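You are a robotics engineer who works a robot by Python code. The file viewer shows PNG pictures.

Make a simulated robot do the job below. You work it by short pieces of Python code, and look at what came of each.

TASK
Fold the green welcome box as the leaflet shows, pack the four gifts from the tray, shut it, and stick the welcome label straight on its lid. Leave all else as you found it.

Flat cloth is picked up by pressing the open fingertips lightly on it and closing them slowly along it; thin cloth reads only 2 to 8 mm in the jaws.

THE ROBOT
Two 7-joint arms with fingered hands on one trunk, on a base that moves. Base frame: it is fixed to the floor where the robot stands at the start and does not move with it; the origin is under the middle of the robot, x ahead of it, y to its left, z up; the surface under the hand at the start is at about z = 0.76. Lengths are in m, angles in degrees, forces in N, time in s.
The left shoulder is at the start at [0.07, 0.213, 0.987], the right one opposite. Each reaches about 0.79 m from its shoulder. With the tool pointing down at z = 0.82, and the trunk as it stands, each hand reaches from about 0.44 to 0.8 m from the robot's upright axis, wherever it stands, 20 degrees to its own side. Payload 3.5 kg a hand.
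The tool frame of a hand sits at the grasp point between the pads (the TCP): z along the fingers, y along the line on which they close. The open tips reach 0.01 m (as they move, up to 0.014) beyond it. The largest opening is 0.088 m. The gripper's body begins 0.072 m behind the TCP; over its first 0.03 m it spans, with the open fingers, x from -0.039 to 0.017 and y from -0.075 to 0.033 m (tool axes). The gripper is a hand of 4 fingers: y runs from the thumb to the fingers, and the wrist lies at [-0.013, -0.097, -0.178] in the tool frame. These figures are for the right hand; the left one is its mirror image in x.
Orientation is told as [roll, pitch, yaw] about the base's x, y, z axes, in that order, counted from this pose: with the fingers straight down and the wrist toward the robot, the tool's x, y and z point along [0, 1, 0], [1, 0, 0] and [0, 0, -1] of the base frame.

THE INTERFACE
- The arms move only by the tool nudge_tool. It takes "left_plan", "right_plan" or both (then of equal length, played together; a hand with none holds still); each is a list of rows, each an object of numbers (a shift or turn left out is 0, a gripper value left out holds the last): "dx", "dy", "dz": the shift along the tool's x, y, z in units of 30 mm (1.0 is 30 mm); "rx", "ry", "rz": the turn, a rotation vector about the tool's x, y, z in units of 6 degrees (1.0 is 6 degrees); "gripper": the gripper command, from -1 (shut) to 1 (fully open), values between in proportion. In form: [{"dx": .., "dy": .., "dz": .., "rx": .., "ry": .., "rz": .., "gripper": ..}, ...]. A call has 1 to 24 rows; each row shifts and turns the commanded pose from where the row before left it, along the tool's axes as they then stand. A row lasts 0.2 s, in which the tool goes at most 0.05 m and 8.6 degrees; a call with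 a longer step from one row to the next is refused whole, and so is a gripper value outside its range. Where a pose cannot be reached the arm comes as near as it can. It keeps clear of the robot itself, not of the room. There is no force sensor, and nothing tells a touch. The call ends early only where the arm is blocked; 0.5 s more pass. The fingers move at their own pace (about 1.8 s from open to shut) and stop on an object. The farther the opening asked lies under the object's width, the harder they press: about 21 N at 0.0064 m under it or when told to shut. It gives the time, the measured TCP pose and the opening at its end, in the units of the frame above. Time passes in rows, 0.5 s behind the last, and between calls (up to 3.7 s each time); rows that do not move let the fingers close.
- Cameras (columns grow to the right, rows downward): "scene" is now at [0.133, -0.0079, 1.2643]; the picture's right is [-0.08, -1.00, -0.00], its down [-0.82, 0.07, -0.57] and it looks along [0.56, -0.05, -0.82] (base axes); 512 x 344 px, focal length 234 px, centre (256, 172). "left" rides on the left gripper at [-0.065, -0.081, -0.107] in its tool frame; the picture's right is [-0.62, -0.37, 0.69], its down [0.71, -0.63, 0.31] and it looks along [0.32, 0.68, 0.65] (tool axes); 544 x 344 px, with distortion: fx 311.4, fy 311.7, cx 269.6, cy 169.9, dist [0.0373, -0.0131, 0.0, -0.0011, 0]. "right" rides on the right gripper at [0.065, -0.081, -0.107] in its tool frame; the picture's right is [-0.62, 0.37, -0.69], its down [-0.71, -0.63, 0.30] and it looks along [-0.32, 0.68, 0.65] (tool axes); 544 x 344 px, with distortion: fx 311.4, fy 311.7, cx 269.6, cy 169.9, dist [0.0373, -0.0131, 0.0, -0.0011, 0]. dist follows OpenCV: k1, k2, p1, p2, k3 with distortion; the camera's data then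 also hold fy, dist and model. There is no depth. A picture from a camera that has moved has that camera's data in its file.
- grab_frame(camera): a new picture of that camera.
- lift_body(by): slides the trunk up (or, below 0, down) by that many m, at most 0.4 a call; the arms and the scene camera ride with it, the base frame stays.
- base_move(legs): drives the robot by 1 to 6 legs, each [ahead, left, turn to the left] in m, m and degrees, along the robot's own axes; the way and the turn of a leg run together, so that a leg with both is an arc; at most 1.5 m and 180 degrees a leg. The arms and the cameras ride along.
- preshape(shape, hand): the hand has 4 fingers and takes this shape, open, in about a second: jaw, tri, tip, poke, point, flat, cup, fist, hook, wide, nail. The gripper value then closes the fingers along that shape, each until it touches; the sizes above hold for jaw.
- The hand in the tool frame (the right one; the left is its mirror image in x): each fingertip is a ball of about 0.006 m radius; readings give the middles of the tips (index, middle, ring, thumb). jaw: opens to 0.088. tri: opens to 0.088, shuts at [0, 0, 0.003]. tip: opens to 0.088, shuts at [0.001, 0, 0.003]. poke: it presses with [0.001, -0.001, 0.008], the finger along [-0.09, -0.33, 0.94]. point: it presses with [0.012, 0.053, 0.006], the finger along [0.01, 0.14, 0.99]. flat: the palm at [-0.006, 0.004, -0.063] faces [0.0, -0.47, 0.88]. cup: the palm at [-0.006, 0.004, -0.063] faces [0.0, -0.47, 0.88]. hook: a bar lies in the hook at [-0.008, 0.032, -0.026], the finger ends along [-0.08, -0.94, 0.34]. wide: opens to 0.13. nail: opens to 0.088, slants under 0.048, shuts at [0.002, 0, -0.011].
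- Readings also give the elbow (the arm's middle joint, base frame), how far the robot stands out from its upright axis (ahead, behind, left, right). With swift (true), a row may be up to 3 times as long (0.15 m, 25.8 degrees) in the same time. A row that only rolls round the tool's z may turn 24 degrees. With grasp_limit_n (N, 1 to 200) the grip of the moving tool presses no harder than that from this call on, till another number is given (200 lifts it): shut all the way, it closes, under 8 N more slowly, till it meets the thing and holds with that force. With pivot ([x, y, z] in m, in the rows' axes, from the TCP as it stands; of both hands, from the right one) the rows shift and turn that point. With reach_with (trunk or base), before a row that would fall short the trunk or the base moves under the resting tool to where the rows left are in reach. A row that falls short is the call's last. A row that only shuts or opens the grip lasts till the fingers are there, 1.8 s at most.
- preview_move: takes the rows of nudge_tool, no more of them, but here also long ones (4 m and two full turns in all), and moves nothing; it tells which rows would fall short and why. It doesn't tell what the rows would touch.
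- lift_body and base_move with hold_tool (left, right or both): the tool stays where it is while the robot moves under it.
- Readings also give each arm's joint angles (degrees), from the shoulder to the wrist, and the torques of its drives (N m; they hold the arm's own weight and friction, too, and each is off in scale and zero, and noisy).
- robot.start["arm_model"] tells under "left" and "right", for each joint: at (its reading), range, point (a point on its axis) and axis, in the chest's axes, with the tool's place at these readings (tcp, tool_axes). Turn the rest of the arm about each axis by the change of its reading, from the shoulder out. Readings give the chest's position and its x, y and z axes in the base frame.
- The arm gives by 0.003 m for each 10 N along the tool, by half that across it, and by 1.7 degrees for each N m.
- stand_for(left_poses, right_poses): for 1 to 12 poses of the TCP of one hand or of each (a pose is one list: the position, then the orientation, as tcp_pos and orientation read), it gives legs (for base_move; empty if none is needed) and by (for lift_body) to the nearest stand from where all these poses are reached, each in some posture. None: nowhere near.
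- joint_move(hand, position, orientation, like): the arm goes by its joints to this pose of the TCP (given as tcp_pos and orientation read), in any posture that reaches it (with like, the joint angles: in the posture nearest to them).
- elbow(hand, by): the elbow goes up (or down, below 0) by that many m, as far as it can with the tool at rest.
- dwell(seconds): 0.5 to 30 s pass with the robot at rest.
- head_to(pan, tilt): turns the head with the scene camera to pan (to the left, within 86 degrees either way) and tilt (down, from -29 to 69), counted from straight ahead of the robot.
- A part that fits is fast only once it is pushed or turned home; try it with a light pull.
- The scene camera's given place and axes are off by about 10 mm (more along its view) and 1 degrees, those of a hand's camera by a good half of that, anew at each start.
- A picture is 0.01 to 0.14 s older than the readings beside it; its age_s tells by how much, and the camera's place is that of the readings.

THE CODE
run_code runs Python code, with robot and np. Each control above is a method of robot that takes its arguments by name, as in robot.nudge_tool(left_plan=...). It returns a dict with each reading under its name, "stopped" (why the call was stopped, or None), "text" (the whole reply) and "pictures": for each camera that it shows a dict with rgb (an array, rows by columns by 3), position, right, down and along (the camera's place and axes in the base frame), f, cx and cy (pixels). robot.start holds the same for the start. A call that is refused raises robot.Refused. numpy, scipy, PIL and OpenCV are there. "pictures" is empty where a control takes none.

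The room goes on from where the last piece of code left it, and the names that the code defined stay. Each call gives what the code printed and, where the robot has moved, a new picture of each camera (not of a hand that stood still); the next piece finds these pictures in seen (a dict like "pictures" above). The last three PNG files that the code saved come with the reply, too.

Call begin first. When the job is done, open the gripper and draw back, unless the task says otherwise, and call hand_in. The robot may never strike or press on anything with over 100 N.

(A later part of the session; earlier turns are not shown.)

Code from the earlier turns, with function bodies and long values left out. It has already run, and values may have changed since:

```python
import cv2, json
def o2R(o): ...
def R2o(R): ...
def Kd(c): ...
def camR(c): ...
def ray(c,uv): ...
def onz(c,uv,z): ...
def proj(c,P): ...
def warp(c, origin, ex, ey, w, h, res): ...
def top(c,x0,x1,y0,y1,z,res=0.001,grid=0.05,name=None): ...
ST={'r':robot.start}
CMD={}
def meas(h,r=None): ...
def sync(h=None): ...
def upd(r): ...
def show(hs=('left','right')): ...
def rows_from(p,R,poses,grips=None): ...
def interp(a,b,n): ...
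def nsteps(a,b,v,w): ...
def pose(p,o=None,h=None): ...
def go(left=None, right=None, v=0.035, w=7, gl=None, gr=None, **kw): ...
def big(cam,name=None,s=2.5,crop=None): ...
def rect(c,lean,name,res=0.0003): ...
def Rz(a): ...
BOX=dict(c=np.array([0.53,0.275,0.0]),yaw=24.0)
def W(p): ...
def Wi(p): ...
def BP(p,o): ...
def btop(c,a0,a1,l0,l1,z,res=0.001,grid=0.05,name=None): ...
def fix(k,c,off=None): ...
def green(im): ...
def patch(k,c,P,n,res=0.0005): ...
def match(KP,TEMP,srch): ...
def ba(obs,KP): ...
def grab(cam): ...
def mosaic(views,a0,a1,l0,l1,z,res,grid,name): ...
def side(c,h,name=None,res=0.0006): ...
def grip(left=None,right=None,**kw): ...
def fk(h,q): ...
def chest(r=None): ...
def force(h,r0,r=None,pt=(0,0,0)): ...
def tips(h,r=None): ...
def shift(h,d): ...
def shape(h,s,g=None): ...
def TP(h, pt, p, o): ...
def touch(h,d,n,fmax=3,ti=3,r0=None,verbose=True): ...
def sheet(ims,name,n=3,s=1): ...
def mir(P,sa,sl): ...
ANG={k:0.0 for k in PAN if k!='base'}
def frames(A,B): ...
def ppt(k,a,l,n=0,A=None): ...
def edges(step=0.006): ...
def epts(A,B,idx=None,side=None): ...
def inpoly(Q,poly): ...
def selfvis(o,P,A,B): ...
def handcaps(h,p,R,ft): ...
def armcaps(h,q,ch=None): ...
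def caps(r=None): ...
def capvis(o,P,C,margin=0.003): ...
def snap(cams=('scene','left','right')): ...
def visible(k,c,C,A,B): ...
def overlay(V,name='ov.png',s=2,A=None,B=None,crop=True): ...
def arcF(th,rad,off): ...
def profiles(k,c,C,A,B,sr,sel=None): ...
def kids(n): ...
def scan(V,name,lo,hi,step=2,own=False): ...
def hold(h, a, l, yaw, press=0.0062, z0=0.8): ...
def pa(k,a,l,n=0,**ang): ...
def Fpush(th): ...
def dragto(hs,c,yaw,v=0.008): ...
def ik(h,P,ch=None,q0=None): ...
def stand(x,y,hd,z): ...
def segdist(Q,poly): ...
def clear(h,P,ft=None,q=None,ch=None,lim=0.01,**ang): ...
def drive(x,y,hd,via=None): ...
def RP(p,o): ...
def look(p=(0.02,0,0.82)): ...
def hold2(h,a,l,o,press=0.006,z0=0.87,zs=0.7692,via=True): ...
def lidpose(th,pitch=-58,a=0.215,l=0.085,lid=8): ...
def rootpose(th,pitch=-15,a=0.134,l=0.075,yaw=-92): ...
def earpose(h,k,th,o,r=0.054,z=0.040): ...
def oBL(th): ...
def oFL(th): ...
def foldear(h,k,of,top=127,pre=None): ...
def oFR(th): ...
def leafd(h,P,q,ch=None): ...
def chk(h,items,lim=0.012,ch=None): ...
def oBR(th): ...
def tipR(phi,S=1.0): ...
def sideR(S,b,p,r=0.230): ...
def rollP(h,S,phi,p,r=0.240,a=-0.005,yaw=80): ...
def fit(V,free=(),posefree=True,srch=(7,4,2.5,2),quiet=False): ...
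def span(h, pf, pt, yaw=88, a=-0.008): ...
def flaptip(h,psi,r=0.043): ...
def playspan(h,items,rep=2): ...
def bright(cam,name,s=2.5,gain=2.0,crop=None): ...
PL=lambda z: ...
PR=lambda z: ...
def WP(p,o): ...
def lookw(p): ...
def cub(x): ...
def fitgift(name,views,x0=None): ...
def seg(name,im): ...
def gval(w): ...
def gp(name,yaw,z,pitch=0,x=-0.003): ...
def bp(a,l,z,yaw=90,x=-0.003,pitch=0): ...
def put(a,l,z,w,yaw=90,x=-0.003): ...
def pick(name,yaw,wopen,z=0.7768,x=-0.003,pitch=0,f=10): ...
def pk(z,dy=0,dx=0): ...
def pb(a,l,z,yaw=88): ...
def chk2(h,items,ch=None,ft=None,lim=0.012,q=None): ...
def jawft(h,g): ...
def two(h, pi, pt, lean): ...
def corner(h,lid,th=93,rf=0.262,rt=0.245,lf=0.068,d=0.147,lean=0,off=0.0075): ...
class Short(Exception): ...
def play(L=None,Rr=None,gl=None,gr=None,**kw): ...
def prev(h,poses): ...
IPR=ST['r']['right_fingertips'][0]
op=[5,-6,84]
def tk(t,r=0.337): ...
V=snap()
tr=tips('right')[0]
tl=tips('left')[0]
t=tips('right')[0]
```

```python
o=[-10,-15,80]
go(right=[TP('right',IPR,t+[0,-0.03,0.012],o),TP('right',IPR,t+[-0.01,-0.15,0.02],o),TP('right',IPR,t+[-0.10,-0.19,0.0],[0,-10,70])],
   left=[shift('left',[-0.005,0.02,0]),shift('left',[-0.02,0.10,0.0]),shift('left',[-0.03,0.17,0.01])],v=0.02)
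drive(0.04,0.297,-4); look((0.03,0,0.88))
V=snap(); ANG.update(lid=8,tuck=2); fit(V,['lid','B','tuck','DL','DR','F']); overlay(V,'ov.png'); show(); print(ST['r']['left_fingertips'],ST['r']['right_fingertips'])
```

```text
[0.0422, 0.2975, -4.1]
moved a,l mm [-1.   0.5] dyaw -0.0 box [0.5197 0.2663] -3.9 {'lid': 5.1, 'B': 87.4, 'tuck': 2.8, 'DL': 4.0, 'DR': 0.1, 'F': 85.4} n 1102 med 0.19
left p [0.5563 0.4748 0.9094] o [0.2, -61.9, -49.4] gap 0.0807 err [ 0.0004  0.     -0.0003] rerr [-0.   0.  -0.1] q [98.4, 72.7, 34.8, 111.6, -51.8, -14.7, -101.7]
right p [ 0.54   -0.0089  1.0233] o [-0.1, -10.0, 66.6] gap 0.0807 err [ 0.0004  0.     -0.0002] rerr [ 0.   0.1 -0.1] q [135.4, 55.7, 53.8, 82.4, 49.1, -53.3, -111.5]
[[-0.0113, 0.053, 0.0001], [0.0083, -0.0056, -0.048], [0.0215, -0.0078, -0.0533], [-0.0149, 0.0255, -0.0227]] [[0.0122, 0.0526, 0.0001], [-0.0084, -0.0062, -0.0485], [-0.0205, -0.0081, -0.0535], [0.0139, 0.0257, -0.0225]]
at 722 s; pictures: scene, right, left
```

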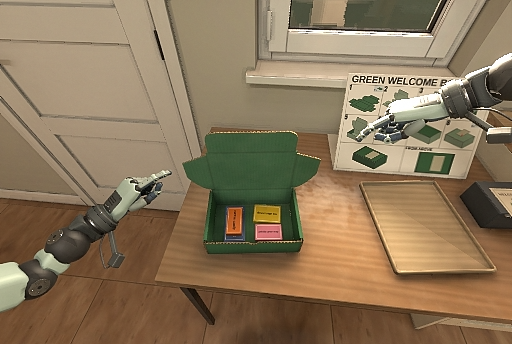

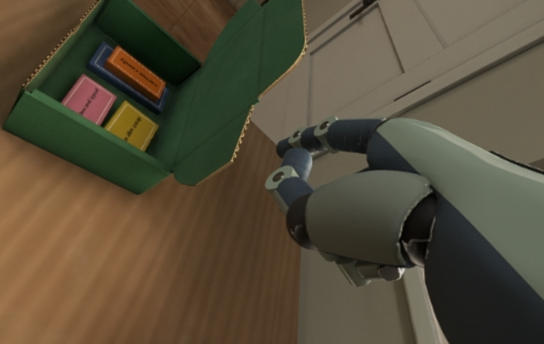

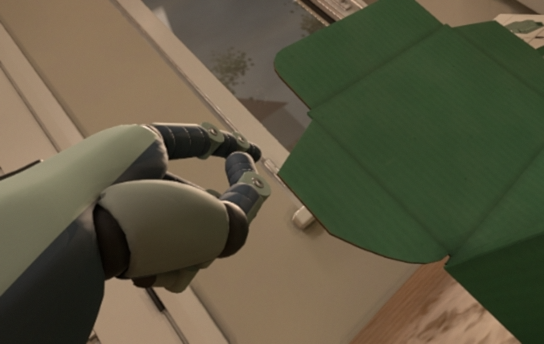

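```python
from scipy.optimize import brentq, minimize
def two2(h,pi,pt,zh):
    pi=np.array(pi);pt=np.array(pt); L=np.linalg.norm(pi-pt)
    g=brentq(lambda g:np.linalg.norm(np.subtract(jawft(h,g)[0],jawft(h,g)[3]))-L,-1.2,2.5); ft=np.array(jawft(h,g))
    def basis(y,z):
        y=y/np.linalg.norm(y); z=z-y*(z@y); z/=np.linalg.norm(z); return np.c_[np.cross(y,z),y,z]
    R=basis(pi-pt,np.array(zh,float))@basis(ft[0]-ft[3],np.array([0,0,1.])).T
    return TP(h,ft[0],pi,R),g
def optA(t,ta,tl,ia,il,fz,lid=8):
    return two2('left',pa('tuck',ia,il,-0.0075,lid=lid,tuck=t),pa('lid',ta,tl,0.0075,lid=lid),[fz,-1,0])
for ta,tl,ia,il,fz in ((0.268,0.088,0.333,0.06,0),(0.268,0.088,0.333,0.06,0.3),(0.262,0.085,0.333,0.07,0.3),(0.255,0.08,0.333,0.07,0.5),(0.268,0.09,0.333,0.045,0.2)):
    print(ta,tl,ia,il,fz); q=[110,60,50,100,0,-20,-90]
    for t in (0,30,60,90):
        P,g=optA(t,ta,tl,ia,il,fz*(0.2+0.8*t/90)); q=chk2('left',[(P,dict(lid=8,tuck=t))],None,jawft('left',g),q=q)
```

```text
0.268 0.088 0.333 0.06 0
l {'lid': 8, 'tuck': 0} [ 75.  45.  87.  77. -30. -54. -70.] 0.0 {'lid': ('t2', -1), 'DL': ('t1', -6), 'tuck': ('i2', -1)}
l {'lid': 8, 'tuck': 30} [ 78.  46.  82.  78. -36. -58. -86.] 0.0 {'lid': ('t2', -1), 'DL': ('t1', -4), 'tuck': ('i2', 0)}
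l {'lid': 8, 'tuck': 60} [  83.   47.   73.   81.  -41.  -58. -106.] 0.0 {'lid': ('t2', -1), 'DL': ('t1', -2), 'tuck': ('i2', -1)}
l {'lid': 8, 'tuck': 90} [  91.   49.   61.   87.  -42.  -54. -132.] 0.0 {'lid': ('t2', -1), 'DL': ('t1', -1), 'tuck': ('i2', 0)}
0.268 0.088 0.333 0.06 0.3
l {'lid': 8, 'tuck': 0} [ 78.  47.  81.  80. -33. -49. -71.] 0.0 {'lid': ('t2', -1), 'DL': ('t1', -4), 'tuck': ('i1', -2)}
l {'lid': 8, 'tuck': 30} [ 80.  50.  76.  85. -40. -47. -93.] 0.0 {'lid': ('t2', -1), 'DL': ('t1', 1), 'tuck': ('i1', -1)}
l {'lid': 8, 'tuck': 60} [  82.   50.   70.   87.  -46.  -49. -114.] 0.0 {'lid': ('t2', -1), 'DL': ('t1', 3), 'tuck': ('i2', -1)}
l {'lid': 8, 'tuck': 90} [  86.   50.   62.   88.  -48.  -50. -137.] 0.0 {'lid': ('t2', -1), 'DL': ('t1', 2), 'tuck': ('i2', 0)}
0.262 0.085 0.333 0.07 0.3
l {'lid': 8, 'tuck': 0} [ 65.  44.  92.  76. -42. -52. -69.] 0.0 {'lid': ('t2', -1), 'DL': ('t1', -4), 'tuck': ('i2', -1)}
l {'lid': 8, 'tuck': 30} [ 66.  43.  89.  76. -50. -55. -84.] 0.0 {'lid': ('t2', -1), 'DL': ('t1', 0), 'tuck': ('i2', -2)}
l {'lid': 8, 'tuck': 60} [ 65.  41.  88.  72. -58. -62. -97.] 0.0 {'lid': ('t2', -1), 'DL': ('t1', 0), 'tuck': ('i2', -1)}
l {'lid': 8, 'tuck': 90} [  66.   38.   86.   66.  -65.  -71. -109.] 0.0 {'lid': ('t2', -1), 'DL': ('t1', -3), 'tuck': ('i2', -1)}
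0.255 0.08 0.333 0.07 0.5
l {'lid': 8, 'tuck': 0} [ 62.  42.  93.  75. -47. -50. -70.] 0.0 {'lid': ('t2', -1), 'DL': ('t1', -2), 'tuck': ('i2', -4)}
l {'lid': 8, 'tuck': 30} [ 61.  42.  91.  76. -56. -51. -85.] 0.0 {'lid': ('t2', -1), 'DL': ('t1', 3), 'tuck': ('i2', -6)}
l {'lid': 8, 'tuck': 60} [ 58.  38.  92.  71. -65. -59. -96.] 0.0 {'lid': ('t2', -1), 'DL': ('t1', 3), 'tuck': ('i2', -4)}
l {'lid': 8, 'tuck': 90} [  54.   31.  103.   61.  -67.  -76. -103.] 0.0 {'lid': ('t2', -1), 'DL': ('t1', -1), 'tuck': ('i2', -1)}
0.268 0.09 0.333 0.045 0.2
l {'lid': 8, 'tuck': 0} [ 89.  47.  75.  81. -22. -50. -75.] 0.0 {'lid': ('t2', -1), 'DL': ('t1', -4), 'tuck': ('i1', -1)}
l {'lid': 8, 'tuck': 30} [ 93.  51.  69.  91. -26. -43. -98.] 0.0 {'lid': ('t2', -1), 'DL': ('t1', 1), 'tuck': ('i2', 0)}
l {'lid': 8, 'tuck': 60} [  95.   54.   63.   98.  -29.  -39. -123.] 0.0 {'lid': ('t2', -1), 'DL': ('t2', 4), 'tuck': ('i2', -1)}
l {'lid': 8, 'tuck': 90} [  99.   54.   53.  103.  -34.  -33. -148.] 0.0 {'lid': ('t2', -1), 'DL': ('t2', 5), 'tuck': ('i2', -1)}
at 722 s; pictures: none, as the robot has not moved
```

```python
shape('right','jaw',-0.2); shape('left','jaw')
def wallpinch(h,a=-0.02,f=18,press=0.002):
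    s=1 if h=='left' else -1; o=[0,0,-s*90]
    go(**{h:[BP([a,s*0.16,0.89],o),BP([a,s*0.1125,0.86],o)]},v=0.025); go(**{h:BP([a,s*0.1125,0.815],o)},v=0.01)
    grip(**{h:-1},grasp_limit_n=f); r0=ST['r']; go(**{h:shift(h,[0,0,-press])},v=0.002); print('pinch gap',ST['r'][h+'_finger_gap'],force(h,r0).round(1),tips(h).round(4).tolist())
def A_(t,lid=8): return optA(t,0.268,0.088,0.333,0.052,0.25*(0.2+0.8*max(t,0)/90),lid)
P0,g0=two2('left',pa('tuck',0.333,0.052,-0.016),pa('lid',0.268,0.088,0.016),[0.03,-1,0]); print(g0)
Pm=(P0[0]-P0[1][:,2]*0.09,P0[1])
prev('left',[Pm,P0]+[A_(t)[0] for t in (0,30,60,90)]); prev('right',[BP([-0.02,-0.16,0.89],[0,0,90]),BP([-0.02,-0.1125,0.815],[0,0,90])])
print(Wi(Pm[0]),Wi(CMD['left'][0]))
```

```text
0.5682202850740248
left every row is in reach
left fingertips at the last pose, as now bent (base frame): [[0.527, 0.307, 0.988], [0.535, 0.309, 0.999], [0.544, 0.314, 1.009], [0.594, 0.361, 0.944]]
right every row is in reach
right fingertips at the last pose, as now bent (base frame): [[0.489, 0.179, 0.811], [0.503, 0.179, 0.811], [0.517, 0.178, 0.814], [0.491, 0.132, 0.811]]
[0.0836 0.1528 1.0266] [0.0221 0.2105 0.9097]
at 725 s; pictures: scene, right
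```

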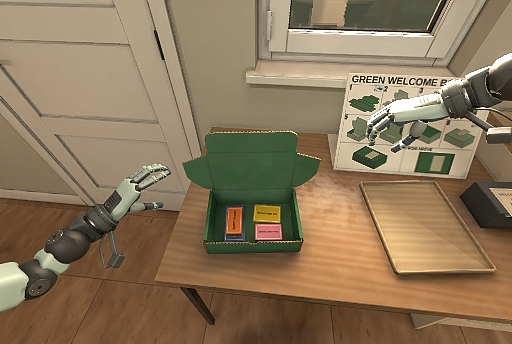

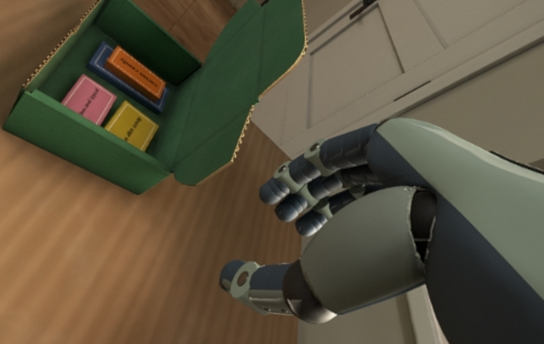

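```python
wallpinch('right')
go(left=[(Pm[0]+Rz(BOX['yaw'])@[-0.03,0.09,0.02],Pm[1]),Pm],v=0.025,gl=g0,grasp_limit_n=200)
go(left=P0,v=0.012)
print(tips('left').round(4),pa('tuck',0.333,0.052,-0.016),pa('lid',0.268,0.088,0.016))
V=snap(); fit(V,['lid','B','tuck','DL','DR']); overlay(V,'ov.png')
```

```text
pinch gap 0.0036 [-0.1 -1.8  3.9] [[-0.0237, -0.1056, 0.8103], [-0.0102, -0.1048, 0.8095], [0.0031, -0.1043, 0.8118], [-0.021, -0.1216, 0.811]]
[[0.0834 0.0506 1.0202]
 [0.0964 0.0523 1.0156]
 [0.1097 0.0547 1.0109]
 [0.0557 0.0881 0.954 ]] [0.0824 0.052  1.0216] [0.0556 0.088  0.9546]
moved a,l mm [ 2.  -1.6] dyaw -0.6 box [0.5216 0.2646] -4.4 {'lid': 8.8, 'B': 84.3, 'tuck': 2.3, 'DL': 8.5, 'DR': 1.6} n 745 med 0.22
at 737 s; pictures: scene, right, left
```

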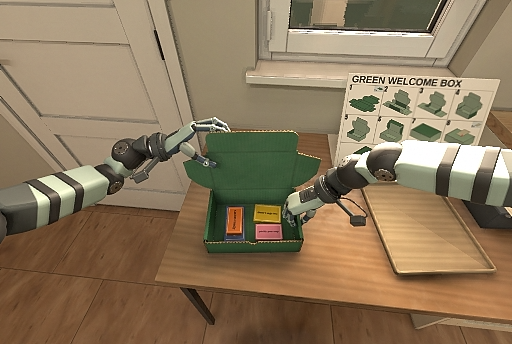

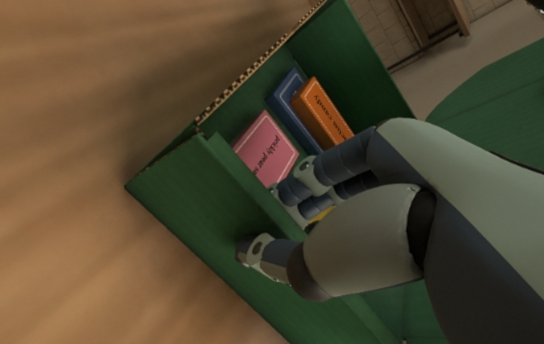

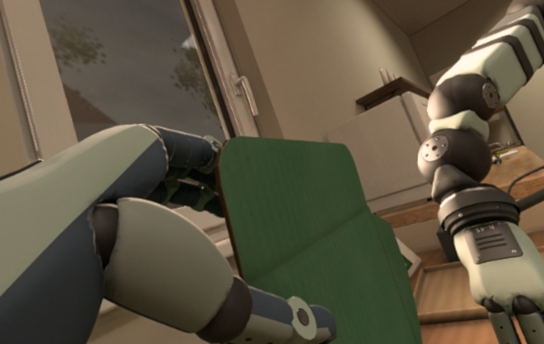

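```python
print([(t,round(A_(t)[1],2)) for t in range(0,100,10)])
def playg(h,items,v=0.006,w=3,dg=0.075):
    P=[];G=[];a=CMD[h]
    for p,g in items:
        n=nsteps(a,p,v,w); P+=interp(a,p,n); a=p
        if g is not None and abs(g-LG[h])>=dg: G+=[float(np.clip(g,-1,1))]+[None]*(n-1); LG[h]=g
        else: G+=[None]*n
    return play(P,None,G,None) if h=='left' else play(None,P,None,G)
LG={'left':g0,'right':-1}
go(right=shift('right',[0,0,-0.0015]),v=0.002)
playg('left',[A_(t,lid=10) for t in (0,8,16,24,32,40,48)])
V=snap(); ANG.update(lid=10,tuck=42); fit(V,['lid','B','tuck','DL']); overlay(V,'ov.png'); print(tips('left').round(4),pa('tuck',0.333,0.052,-0.0075),pa('lid',0.268,0.088,0.0075))
```

```text
[(0, 0.46), (10, 0.44), (20, 0.42), (30, 0.39), (40, 0.35), (50, 0.3), (60, 0.25), (70, 0.19), (80, 0.12), (90, 0.06)]
moved a,l mm [ 7.4 -0.7] dyaw -3.2 box [0.5289 0.2634] -7.6 {'lid': 16.2, 'B': 85.7, 'tuck': 31.0, 'DL': 6.0} n 868 med 0.19
[[0.0291 0.0572 1.0068]
 [0.0408 0.06   1.0108]
 [0.0536 0.0686 1.0125]
 [0.0418 0.0882 0.9563]] [0.0241 0.052  1.0103] [0.046  0.088  0.9511]
at 742 s; pictures: scene, left
```

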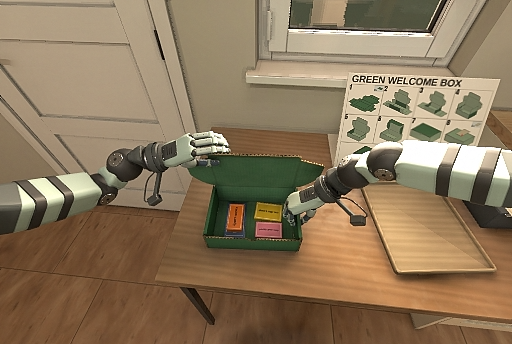

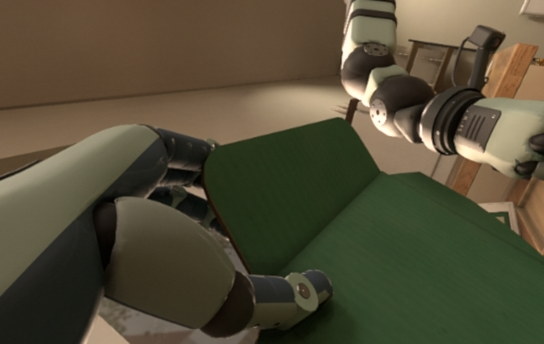

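```python
playg('left',[A_(t,lid=17) for t in (40,48,56,64,72)])
V=snap(); ANG.update(lid=19,tuck=58); fit(V,['lid','B','tuck','DL']); overlay(V,'ov.png'); print(tips('left').round(4),pa('tuck',0.333,0.052,-0.0075),pa('lid',0.268,0.088,0.0075))
```

```text
moved a,l mm [10.  -2.1] dyaw -5.0 box [0.5386 0.26  ] -12.6 {'lid': 22.5, 'B': 87.5, 'tuck': 51.8, 'DL': 0.5} n 758 med 0.17
[[-0.0137  0.0535  0.9854]
 [-0.0056  0.0562  0.9943]
 [ 0.0012  0.0616  1.0065]
 [ 0.0186  0.0894  0.9498]] [-0.0133  0.052   0.9877] [0.0269 0.088  0.9453]
at 745 s; pictures: scene, left
```

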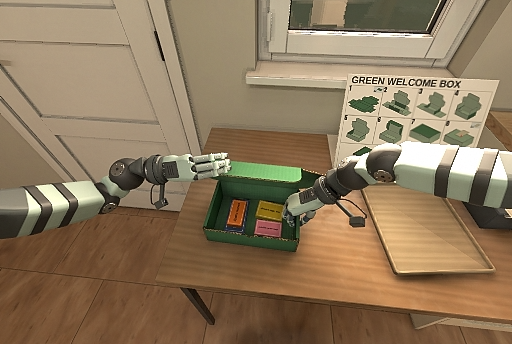

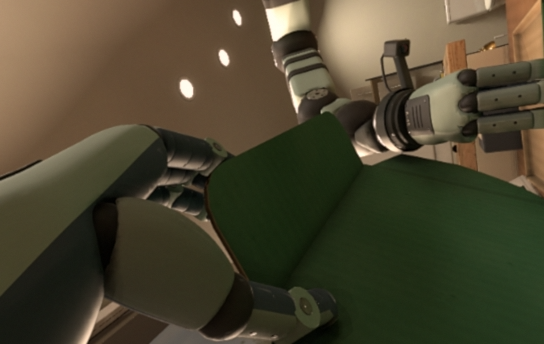

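```python
show(('right',)); r0=ST['r']
go(right=shift('right',[0,0,-0.003]),v=0.002); show(('right',)); print(force('right',r0).round(1),tips('right').round(4))
print(clear('right',meas('right'),lim=0.015)); print(clear('left',meas('left'),lim=0.015))
sheet([cv2.resize(grab(k)['rgb'],None,fx=1.6,fy=1.6,interpolation=cv2.INTER_CUBIC) for k in ('right',)]+[cv2.resize(grab('scene')['rgb'][110:280,150:380],None,fx=3.6,fy=3.6,interpolation=cv2.INTER_CUBIC)],'a.png',2)
```

```text
right p [0.4921 0.1541 0.813 ] o [-0.1, -0.3, 86.1] gap 0.0037 err [-0.0001 -0.0013  0.0015] rerr [ 0.3 -0.1 -0. ] q [109.1, 41.5, 55.1, 102.9, 30.3, -25.5, -110.2]
right p [0.4941 0.1571 0.8112] o [-0.2, -0.3, 85.8] gap 0.0032 err [0.0019 0.0017 0.0027] rerr [ 0.3 -0.2 -0.3] q [109.0, 41.4, 55.1, 102.7, 30.1, -25.3, -110.0]
[-0.6 -0.7  5.1] [[-0.0336 -0.1034  0.8065]
 [-0.0123 -0.1031  0.8078]
 [ 0.0016 -0.1028  0.8121]
 [-0.0231 -0.1195  0.8086]]
{'eFR': ('t2', -1), 'eBR': ('r2', 2), 'SR': ('t2', -5), 'TR': ('i2', 2), 'IR': ('i2', -2), 'DR': ('wrist', 2)}
{'lid': ('t2', -2), 'DL': ('t2', 1), 'tuck': ('i2', -4)}
at 746 s; pictures: scene, a.png
```

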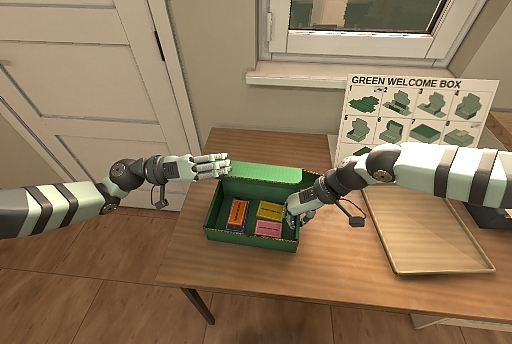

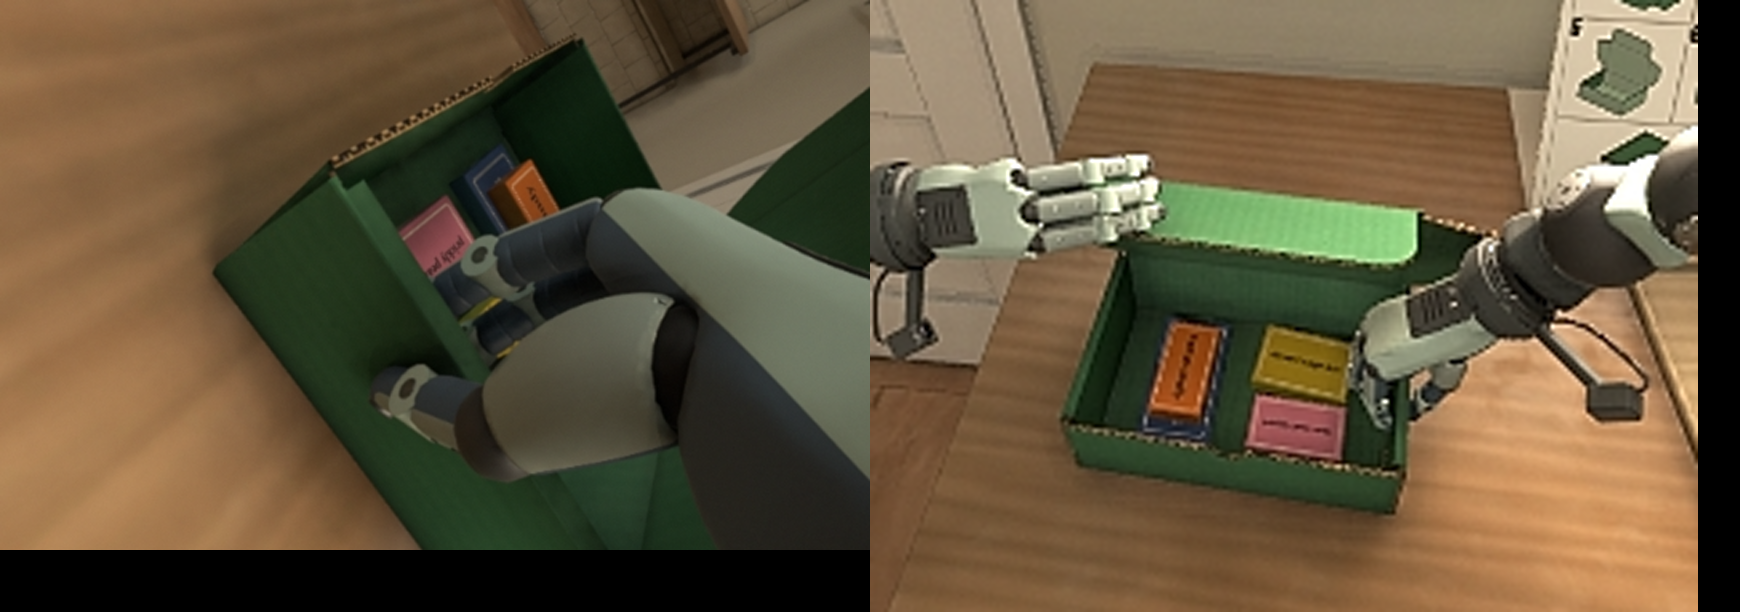

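```python
V=snap(); fit(V,['lid','B','tuck','DL'])
playg('left',[A_(t,lid=22) for t in (66,74,82,90)])
V=snap(); ANG.update(lid=24,tuck=78); fit(V,['lid','B','tuck','DL']); overlay(V,'ov.png'); print(tips('left').round(4),pa('tuck',0.333,0.052,-0.0075),pa('lid',0.268,0.088,0.0075)); show()
```

```text
moved a,l mm [ 0.3 -0.4] dyaw -1.7 box [0.5388 0.2596] -14.3 {'lid': 24.8, 'B': 86.0, 'tuck': 52.6, 'DL': 4.5} n 757 med 0.17
moved a,l mm [1.5 0.1] dyaw -0.4 box [0.5402 0.2593] -14.8 {'lid': 26.9, 'B': 83.1, 'tuck': 77.5, 'DL': 5.8} n 760 med 0.20
[[-0.0152  0.0526  0.965 ]
 [-0.0103  0.0549  0.977 ]
 [-0.0074  0.0586  0.9901]
 [ 0.0273  0.089   0.9482]] [-0.0129  0.052   0.9679] [0.0325 0.088  0.9449]
left p [0.5652 0.329  0.9586] o [83.4, -20.1, -154.9] gap 0.0446 err [-0.0008  0.002   0.0019] rerr [-0.3  0.3 -0.1] q [91.9, 37.6, 45.1, 74.2, -71.0, -52.1, -129.9]
right p [0.4923 0.1565 0.8101] o [-0.1, -0.2, 86.0] gap 0.0039 err [0.0001 0.0011 0.0016] rerr [ 0.2 -0.1 -0.1] q [108.6, 41.2, 54.9, 102.6, 30.0, -25.4, -110.3]
at 749 s; pictures: scene, left
```

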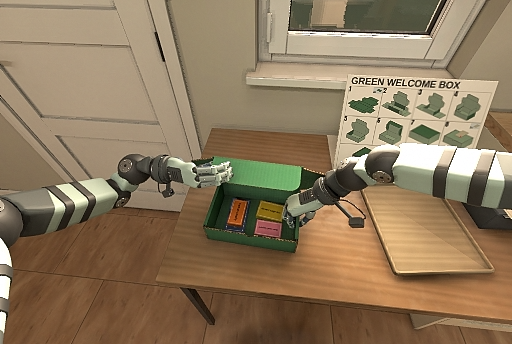

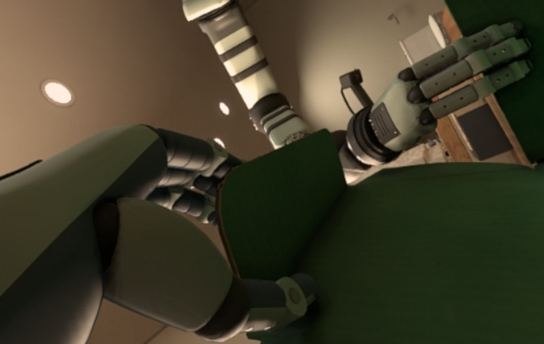

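```python
go(right=shift('right',[0,0,-0.002]),v=0.002)
prev('left',[A_(t,lid=24)[0] for t in (96,103)])
playg('left',[A_(t,lid=24) for t in (96,103)],dg=0.06)
V=snap(); ANG.update(tuck=90); fit(V,['lid','B','tuck','DL']); overlay(V,'ov.png'); print(tips('left').round(4),pa('tuck',0.333,0.052,-0.0075),pa('lid',0.268,0.088,0.0075)); show()
```

```text
left every row is in reach
left fingertips at the last pose, as now bent (base frame): [[0.549, 0.309, 0.953], [0.551, 0.311, 0.967], [0.552, 0.314, 0.981], [0.6, 0.335, 0.946]]
moved a,l mm [ 0.2 -0.2] dyaw -0.0 box [0.5403 0.2591] -14.8 {'lid': 23.0, 'B': 83.4, 'tuck': 96.4, 'DL': 6.5} n 793 med 0.21
[[-0.0074  0.0515  0.9555]
 [-0.0026  0.0546  0.9683]
 [-0.0036  0.0583  0.9822]
 [ 0.0344  0.089   0.949 ]] [-0.0034  0.052   0.9586] [0.0394 0.088  0.9478]
left p [0.5716 0.3262 0.9539] o [87.5, -11.2, -154.0] gap 0.042 err [-0.0023  0.0014  0.0016] rerr [-0.1 -0.  -0.2] q [93.2, 36.9, 42.5, 74.5, -69.2, -50.7, -141.7]
right p [0.4921 0.1569 0.8098] o [-0.1, -0.3, 86.1] gap 0.0039 err [-0.0001  0.0015  0.0033] rerr [ 0.3 -0.1 -0. ] q [108.5, 41.2, 54.9, 102.5, 29.9, -25.3, -110.4]
at 751 s; pictures: scene, left
```

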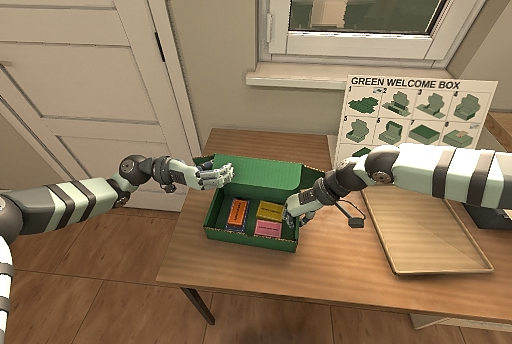

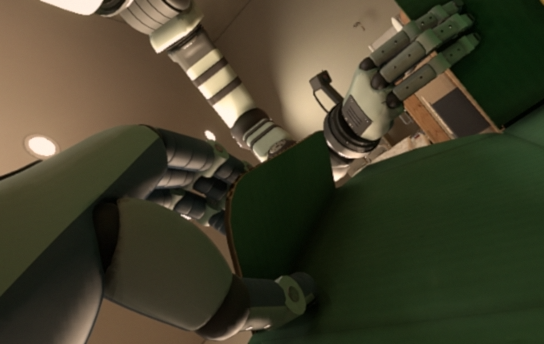

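```python
items=[A_(t,lid=l) for t,l in ((90,22),(78,19),(66,16),(56,14),(46,13))]
P=items[-1][0]; Pout=(P[0]-P[1][:,2]*0.06+[0,0,0.0],P[1]); Pout2=(Pout[0]+Rz(BOX['yaw'])@[-0.01,0.08,0.01],P[1])
prev('left',[i[0] for i in items]+[Pout,Pout2])
playg('left',items,v=0.008,w=4)
go(left=[Pout,Pout2],v=0.012)
V=snap(); ANG.update(tuck=64,lid=12); fit(V,['lid','B','tuck','DL','DR']); overlay(V,'ov.png'); show()
```

```text
left every row is in reach
left fingertips at the last pose, as now bent (base frame): [[0.593, 0.438, 1.037], [0.607, 0.438, 1.041], [0.618, 0.439, 1.049], [0.62, 0.461, 0.993]]
moved a,l mm [-0.6 -0. ] dyaw -0.2 box [0.5397 0.2592] -14.9 {'lid': 8.2, 'B': 85.6, 'tuck': 66.3, 'DL': 3.2, 'DR': -0.6} n 782 med 0.19
left p [0.6088 0.4534 1.0164] o [48.3, -54.4, -136.0] gap 0.0571 err [0.     0.0022 0.0002] rerr [-0.1 -0.1  0.1] q [72.0, 43.9, 100.3, 52.4, -50.3, -87.6, -76.1]
right p [0.4923 0.157  0.8096] o [-0.1, -0.2, 86.1] gap 0.0038 err [0.0001 0.0016 0.0031] rerr [ 0.2 -0.1 -0. ] q [108.5, 41.2, 54.9, 102.6, 29.9, -25.2, -110.4]
at 758 s; pictures: scene, left
```

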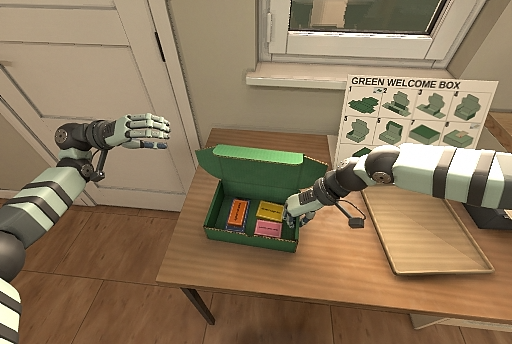

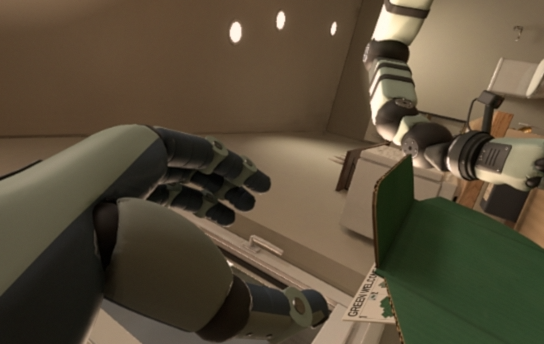

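```python
shape('left','point'); IP=ST['r']['left_fingertips'][0]; print(IP)
od=[0,-25,-85]
def dl(t,lid=None,r=0.151,a=0.222,o=None,n=-0.0075):
    kw=dict(DL=t); 
    if lid is not None: kw['lid']=lid
    return TP('left',IP,pa('DL',a,r,n,**kw),o or od)
p_st=pa('DL',0.222,0.151,-0.02)
path=[TP('left',IP,p_st+[0,0.075,0.04],od),TP('left',IP,p_st+[0,0.04,0],od),TP('left',IP,p_st,od)]
prev('left',path+[dl(t,14) for t in (20,50)]+[dl(100,10,o=[0,-25,-65])])
go(left=path,v=0.02)
go(left=[dl(3,8),dl(12,12),dl(24,16),dl(36,18),dl(48,18,o=[0,-25,-78]),dl(60,16,o=[0,-25,-74])],v=0.006)
V=snap(); ANG.update(DL=50,lid=18); fit(V,['lid','B','tuck','DL']); overlay(V,'ov.png'); print(tips('left')[0],pa('DL',0.222,0.151,-0.0075)); show()
```

```text
[-0.0127, 0.057, -0.0014]
left left hand would fall short: row 1, 2, 3 (row 1: the arm is stretched; short by 0.062 m and 19.0 degrees; another posture of the arm reaches the last pose; with reach_with the robot looks for a place from which the rows are in reach)
left fingertips at the last pose, as now bent (base frame): [[0.592, 0.357, 0.903], [0.598, 0.433, 0.916], [0.61, 0.439, 0.919], [0.583, 0.389, 0.912]]
Traceback (most recent call last):
  File "code129", line 10, in <module>
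    go(left=path,v=0.02)
    ~~^^^^^^^^^^^^^^^^^^
  File "code3", line 63, in go
    return play(L,Rr,[gl]+[None]*(n-1) if gl is not None else None,[gr]+[None]*(n-1) if gr is not None else None,**kw)
  File "code112", line 14, in play
    sync(); raise Short(str(r['stopped'])+str(bad))
            ^^^^^^^^^^^^^^^^^^^^^^^^^^^^^^^^^^^^^^^
Short: None['left hand out of reach, approached as far as the arm can: row 5 (row 5: the arm is stretched; short by 0.008 m and 2.0 degrees)']
at 762 s; pictures: scene, left
```

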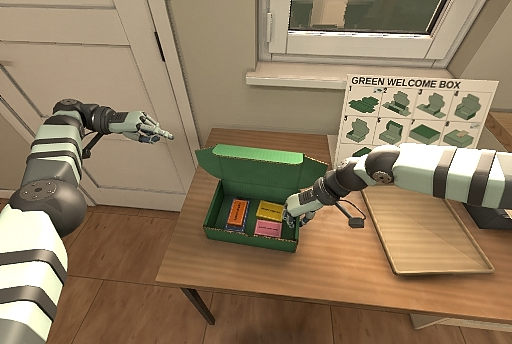

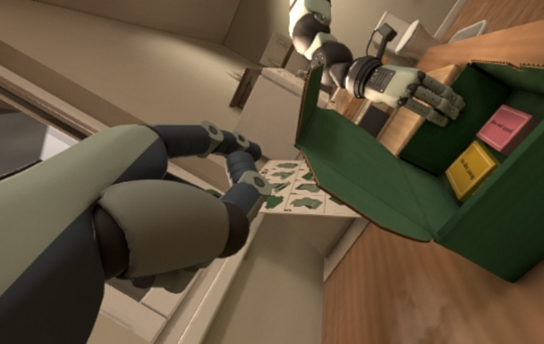

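```python
def prev(h,poses,hard=True):
    P=[];a=CMD[h]
    for p in poses: P+=interp(a,p,1); a=p
    t=robot.preview_move(**{h+'_plan':rows_from(*CMD[h],P,None)})['text']
    ok='every row is in reach' in t
    if not ok:
        print(h,t[:400])
        if hard: raise Short('preview')
    return ok
P=TP('left',IP,[0.0,0.25,0.97],[0,-25,-65]); prev('left',[P]); go(left=P,v=0.025)
cx,cy,chd=ST['r']['robot x, y, heading']; d=np.array([0.08-cx,0.355-cy,0])@Rz(chd); tt=np.radians(-11-chd)
M=np.array([[np.sin(tt),-(1-np.cos(tt))],[1-np.cos(tt),np.sin(tt)]])/tt; d2=np.linalg.solve(M,d[:2])
keep=CMD['right']
r=upd(robot.base_move(legs=[[float(d2[0]),float(d2[1]),float(-11-chd)]],hold_tool='right')); sync(); print(r['robot x, y, heading'],r['stopped']); show(); print(keep[0])
look((0.03,0,0.88)); V=snap(); fit(V,['lid','B','tuck','DL'])
```

```text
[0.0768, 0.353, -10.8] None
left p [0.6687 0.5436 0.9423] o [0.3, -25.0, -86.5] gap 0.0805 err [0. 0. 0.] rerr [0. 0. 0.] q [120.2, 58.2, 41.2, 73.8, 4.1, -64.9, -100.8]
right p [0.4932 0.1581 0.8107] o [-0.1, 0.0, 86.1] gap 0.0031 err [0. 0. 0.] rerr [0. 0. 0.] q [110.4, 41.7, 52.9, 104.0, 30.5, -29.0, -116.0]
[0.4923 0.1569 0.8096]
moved a,l mm [ 0.8 -0. ] dyaw 0.5 box [0.5405 0.2589] -14.4 {'lid': 7.8, 'B': 86.3, 'tuck': 67.0, 'DL': 5.3} n 1023 med 0.21
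at 767 s; pictures: scene, left
```

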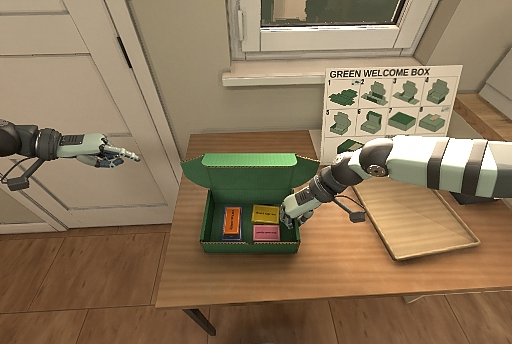

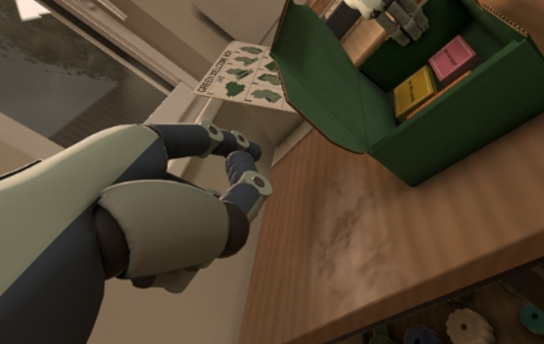

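```python
IP=ST['r']['left_fingertips'][0]; od=[0,-22,-78]
p_st=pa('DL',0.222,0.150,-0.022)
path=[TP('left',IP,p_st+[0,0.04,0],od),TP('left',IP,p_st,od)]
push=[dl(3,8,0.15),dl(12,12,0.15),dl(24,16,0.15),dl(36,18,0.15),dl(48,18,0.15,o=[0,-25,-74]),dl(60,16,0.15,o=[0,-25,-70])]
prev('left',path+push)
r0=ST['r']; go(right=shift('right',[0,0,-0.003]),v=0.002); print(force('right',r0).round(1))
go(left=path,v=0.02)
go(left=push,v=0.006)
V=snap(); ANG.update(DL=50,lid=18); fit(V,['lid','B','tuck','DL']); overlay(V,'ov.png'); print(tips('left')[0],pa('DL',0.222,0.15,-0.0075)); show()
```

```text
[ 0.1 -1.6  5.7]
moved a,l mm [-10.5   1.6] dyaw 5.4 box [0.5307 0.2631] -9.0 {'lid': 18.3, 'B': 89.9, 'tuck': 66.9, 'DL': 18.0} n 981 med 0.23
[0.0502 0.1296 0.9004] [0.0432 0.1501 0.9035]
left p [0.6082 0.4301 0.8777] o [-0.1, -25.1, -84.7] gap 0.0805 err [ 0.0009 -0.0008  0.0001] rerr [-0.1  0.1 -0.3] q [115.0, 58.6, 43.4, 99.7, 1.8, -35.7, -100.1]
right p [0.4937 0.1578 0.8098] o [-0.3, -0.1, 86.1] gap 0.0026 err [ 0.0005 -0.0003  0.0021] rerr [ 0.1 -0.2 -0. ] q [110.4, 41.6, 52.7, 104.0, 30.4, -29.0, -116.0]
at 773 s; pictures: scene, left
```

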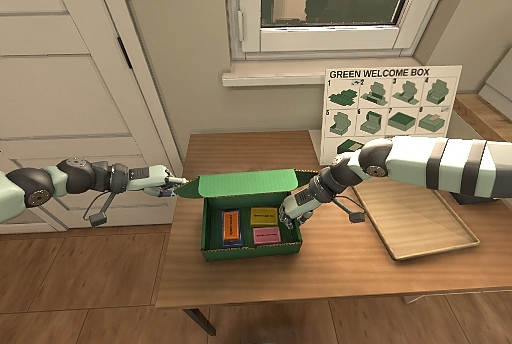

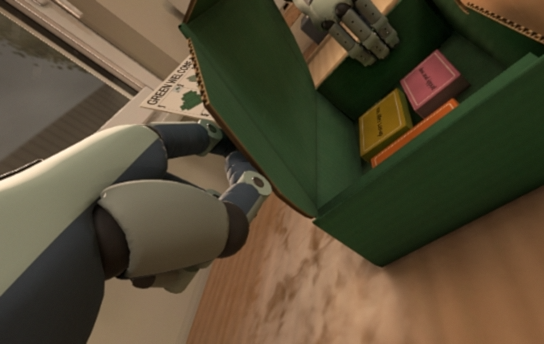

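```python
def dstep(h,D,dt,r=0.154,a=0.222,o=None,lid=None,n=3):
    s=1 if h=='left' else -1; ip=ST['r'][h+'_fingertips'][0]; t0=ANG[D]; l0=ANG['lid']; l1=l0 if lid is None else lid
    o=o or [0,-24,-s*(80-min(t0,90)*0.2)]
    P=[TP(h,ip,pa(D,a,s*r,-0.0075,**{D:t0+dt*k/n,'lid':l0+(l1-l0)*k/n}),o) for k in range(n+1)]
    prev(h,P); go(**{h:P},v=0.005)
    V=snap(); ANG.update({D:t0+dt*0.6}); fit(V,['lid','B',D]); print('   tip',tips(h)[0].round(4),pa(D,a,s*r,-0.0075).round(4)); return V
grip(right=-1,grasp_limit_n=200); go(right=shift('right',[0,0,-0.0015]),v=0.002)
V=dstep('left','DL',15); V=dstep('left','DL',18); overlay(V,'ov.png'); show(('right',))
```

```text
moved a,l mm [-7.2  1.8] dyaw 3.8 box [0.5239 0.266 ] -5.2 {'lid': 16.7, 'B': 89.3, 'DL': 13.3} n 1119 med 0.27
   tip [0.0486 0.1463 0.8993] [0.0491 0.1544 0.9053]
moved a,l mm [ 0.5 -0.6] dyaw 0.2 box [0.5243 0.2654] -5.0 {'lid': 19.1, 'B': 91.2, 'DL': 20.0} n 980 med 0.23
   tip [0.0348 0.1519 0.8985] [0.036  0.1536 0.9012]
right p [0.4932 0.159  0.8081] o [-0.1, 0.0, 86.2] gap 0.0026 err [0.     0.0009 0.0019] rerr [0.  0.  0.1] q [110.3, 41.4, 52.6, 103.7, 30.3, -29.2, -116.2]
at 779 s; pictures: scene, left
```

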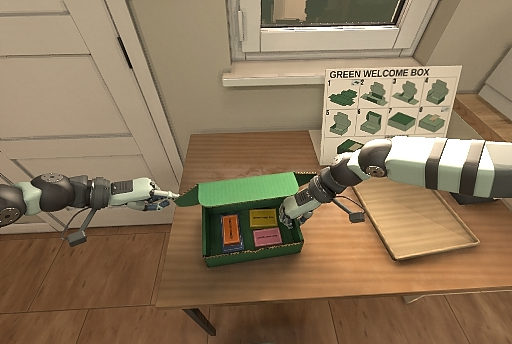

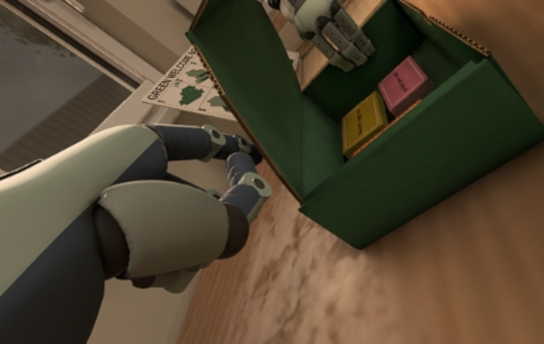

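```python
for k in range(3):
    V=dstep('left','DL',22,r=0.153)
overlay(V,'ov.png'); show(('right',))
```

```text
moved a,l mm [-9.  -0.2] dyaw 3.4 box [0.5153 0.266 ] -1.6 {'lid': 24.9, 'B': 88.7, 'DL': 22.4} n 918 med 0.28
   tip [0.0388 0.144  0.8982] [0.0337 0.1523 0.8984]
moved a,l mm [-7.3  3.2] dyaw 4.1 box [0.5081 0.2694] 2.4 {'lid': 22.0, 'B': 91.0, 'DL': 24.3} n 992 med 0.28
   tip [0.0377 0.1415 0.8907] [0.0302 0.1519 0.8983]
moved a,l mm [-8.  1.] dyaw 3.4 box [0.5  0.27] 5.9 {'lid': 24.4, 'B': 89.8, 'DL': 28.4} n 963 med 0.25
   tip [0.031  0.1407 0.8929] [0.0271 0.1508 0.896 ]
right p [0.493  0.1581 0.8087] o [-0.2, -0.1, 86.5] gap 0.0035 err [-0.0002  0.      0.0025] rerr [ 0.1 -0.1  0.4] q [110.1, 41.3, 52.5, 103.5, 30.3, -29.3, -116.5]
at 786 s; pictures: scene, left
```

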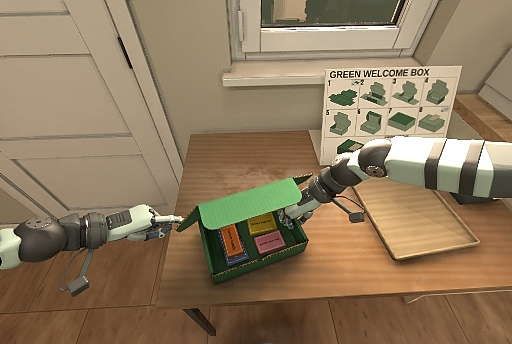

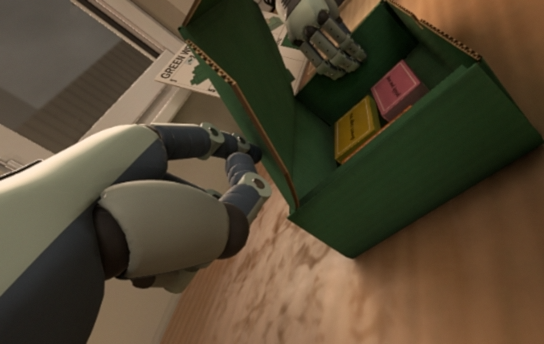

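```python
ip=ST['r']['left_fingertips'][0]; o=[0,-24,-74]
P=[TP('left',ip,pa('DL',0.222,0.148,-0.0075,DL=t,lid=l),o) for t,l in ((22,20),(14,14),(6,9),(-5,6))]
P+=[TP('left',ip,pa('DL',0.222,0.21,-0.015,DL=0,lid=8),o),TP('left',ip,[0.0,0.25,0.96],o)]
prev('left',P); go(left=P,v=0.012)
go(right=shift('right',[0,0,0.002]),v=0.002); grip(right=-0.2,grasp_limit_n=200)
P=[shift('right',[0,0,0.05]),shift('right',[-0.03,-0.08,0.09])]; prev('right',P); go(right=P,v=0.012)
V=snap(); ANG.update(DL=8,lid=12,B=86); fit(V,['lid','B','tuck','DL','DR','F']); overlay(V,'ov.png'); show()
```

```text
moved a,l mm [ 4.2 -2.2] dyaw -1.5 box [0.5045 0.2683] 4.4 {'lid': 13.7, 'B': 88.8, 'tuck': 63.1, 'DL': 12.0, 'DR': -0.1, 'F': 85.1} n 1289 med 0.31
left p [0.4694 0.5651 0.94  ] o [-0.3, -24.1, -68.0] gap 0.0806 err [ 0.0027 -0.0018  0.0007] rerr [-0.2  0.2  0. ] q [142.6, 113.8, 64.0, 132.3, 63.3, -30.5, -106.9]
right p [0.4704 0.0747 0.8978] o [0.0, 0.0, 86.1] gap 0.0354 err [-0.0011 -0.0008 -0.0004] rerr [0.  0.1 0. ] q [127.8, 52.9, 48.6, 104.4, 43.0, -44.2, -123.5]
at 796 s; pictures: scene, right, left
```

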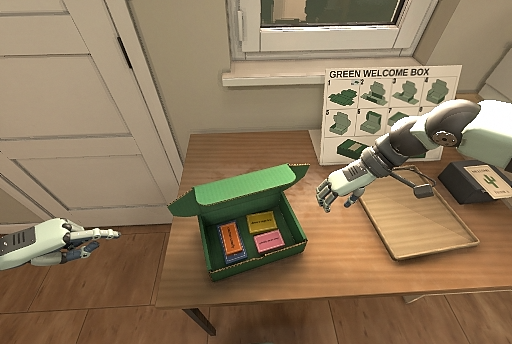

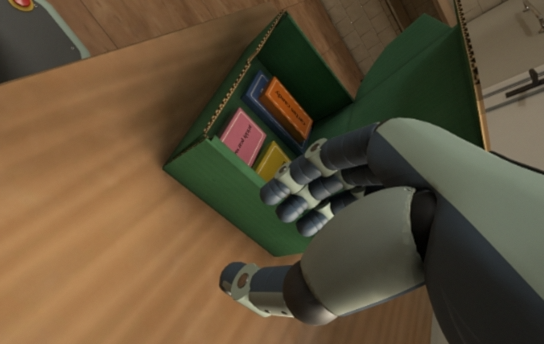

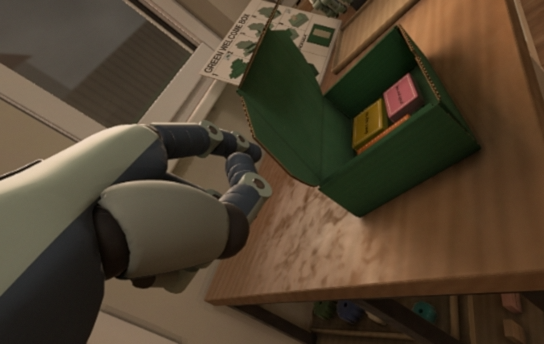

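```python
fit(V,['lid','B','tuck','DL','DR','F'],quiet=True); print(BOX,ANG)
def fw(h,l,z=0.815,pitch=-12,yaw=0): return BP([-0.0775,l,z],[0,pitch,yaw])
ip=ST['r']['left_fingertips'][0]
for st in ((-0.03,0.30,0),(-0.03,0.35,0),(0.0,0.35,-5),(-0.06,0.33,3),(0,0.27,4)):
  for cz in (1.074,):
    ch=stand(*st,cz); print(st,cz)
    chk2('right',[(fw('right',0.03),dict(lid=28,DL=30))],ch,jawft('right',-1),lim=-0.003)
    chk2('left',[(TP('left',ip,pa('DL',0.222,0.153,n,DL=t),[0,-24,-y]),dict(DL=t)) for t,n,y in ((12,-0.02,80),(100,-0.0075,62))],ch,lim=-0.003,q=[110,60,50,100,0,-30,-90])
```

```text
{'c': array([0.5044, 0.2682, 0.    ]), 'yaw': np.float64(4.386788137718268)} {'F': np.float64(85.20888325156108), 'B': np.float64(88.82583259698988), 'eFL': 90, 'eBL': 90, 'SL': 90, 'TL': 90, 'IL': 90, 'eFR': 90, 'eBR': 90, 'SR': 90, 'TR': 90, 'IR': 90, 'lid': np.float64(13.68124762578937), 'DL': np.float64(12.083634545173393), 'DR': np.float64(-0.150476464999974), 'tuck': np.float64(63.28093657304431), 'pitch': 0, 'roll': 0.0, 'dz': 0}
(-0.03, 0.3, 0) 1.074
r {'lid': 28, 'DL': 30} [111.  -0.  59. 120.  75.  41.  29.] 0.0 {}
l {'DL': 12} [105.  44.  50.  72.  -2. -50. -95.] 0.0 {}
l {'DL': 100} [112.  55.  49. 110.   3.  -8. -89.] 0.0 {}
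(-0.03, 0.35, 0) 1.074
r {'lid': 28, 'DL': 30} [111.  10.  57. 127.  72.  46.  24.] 0.0 {}
l {'DL': 12} [105.  41.  52.  76.  -1. -43. -93.] 0.0 {}
l {'DL': 100} [110.  48.  52. 111.   3.  -1. -85.] 0.0 {}
(0.0, 0.35, -5) 1.074
r {'lid': 28, 'DL': 30} [113.   1.  57. 129.  74.  45.  31.] 0.0 {}
l {'DL': 12} [112.  54.  47.  91.   2. -37. -96.] 0.0 {}
l {'DL': 100} [114.  60.  47. 122.   5.   5. -88.] 0.0 {}
(-0.06, 0.33, 3) 1.074
r {'lid': 28, 'DL': 30} [108.  14.  60. 121.  72.  45.  17.] 0.0 {}
l {'DL': 12} [ 99.  31.  55.  58.  -3. -53. -92.] 0.0 {}
l {'DL': 100} [106.  43.  54. 100.   2.  -9. -86.] 0.0 {}
(0, 0.27, 4) 1.074
r {'lid': 28, 'DL': 30} [116. -11.  56. 124.  78.  35.  48.] 0.0 {}
l {'DL': 12} [106.  45.  49.  75.  -2. -51. -97.] 0.0 {}
l {'DL': 100} [113.  56.  47. 112.   3. -10. -92.] 0.0 {}
at 796 s; pictures: none, as the robot has not moved
```

```python
for hd,dist,side in ((-18,0.52,0.0),(-25,0.52,0.0),(-25,0.52,0.05),(-25,0.56,0.0),(-32,0.54,0.0),(-20,0.54,0.06)):
    p=BOX['c']-Rz(hd)@[dist,-side,0]; st=(p[0],p[1],hd); ch=stand(*st,1.074); print(np.round(st,3),'edge %.3f'%((0.399-p[0])*0.98-(0.51-p[1])*0.198))
    chk2('right',[(fw('right',0.03,pitch=pt),dict(lid=28,DL=30)) for pt in (0,)],ch,jawft('right',-1),lim=-0.003,q=[120,40,50,100,40,0,-50])
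    chk2('left',[(TP('left',ip,pa('DL',0.222,0.153,n,DL=t),[0,-24,-y]),dict(DL=t)) for t,n,y in ((12,-0.02,82),(100,-0.0075,75))],ch,lim=-0.003,q=[110,60,50,100,0,-30,-90])
```

```text
[  0.01    0.429 -18.   ] edge 0.365
r {'lid': 28, 'DL': 30} [114.  12.  59. 121.  51.  28.  -9.] 0.0 {}
l {'DL': 12} [119.  69.  46. 106.  11. -25. -99.] 0.0 {}
l {'DL': 100} [116.  68.  46. 124.   8.   0. -92.] 0.0 {}
[  0.033   0.488 -25.   ] edge 0.354
r {'lid': 28, 'DL': 30} [114.  18.  58. 122.  44.  28. -23.] 0.0 {}
l {'DL': 12} [119.  77.  49. 117.  16. -13. -97.] 0.0 {}
l {'DL': 100} [114.  70.  49. 132.  10.  13. -89.] 0.0 {}
[  0.054   0.533 -25.   ] edge 0.342
r {'lid': 28, 'DL': 30} [115.  29.  54. 126.  40.  28. -31.] 0.0 {}
l {'DL': 12} [118.  70.  48. 121.  11.  -4. -92.] 0.0 {}
l {'DL': 100} [112.  59.  50. 133.   7.  23. -83.] 0.0 {}
[ -0.003   0.505 -25.   ] edge 0.393
r {'lid': 28, 'DL': 30} [112.  19.  57. 113.  41.  23. -30.] 0.0 {}
l {'DL': 12} [118.  69.  47. 108.  10. -16. -94.] 0.0 {}
l {'DL': 100} [114.  64.  48. 123.   7.   9. -87.] 0.0 {}
[  0.046   0.554 -32.   ] edge 0.354
r {'lid': 28, 'DL': 30} [112.  24.  56. 118.  37.  22. -39.] 0.0 {}
l {'DL': 12} [119.  79.  50. 123.  17.  -2. -93.] 0.0 {}
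l {'DL': 100} [112.  67.  51. 135.  10.  25. -83.] 0.0 {}
[  0.018   0.509 -20.   ] edge 0.374
r {'lid': 28, 'DL': 30} [115.  27.  54. 123.  43.  27. -27.] 0.0 {}
l {'DL': 12} [115.  61.  48. 109.   7. -14. -92.] 0.0 {}
l {'DL': 100} [112.  55.  50. 123.   5.  12. -84.] 0.0 {}
at 796 s; pictures: none, as the robot has not moved
```

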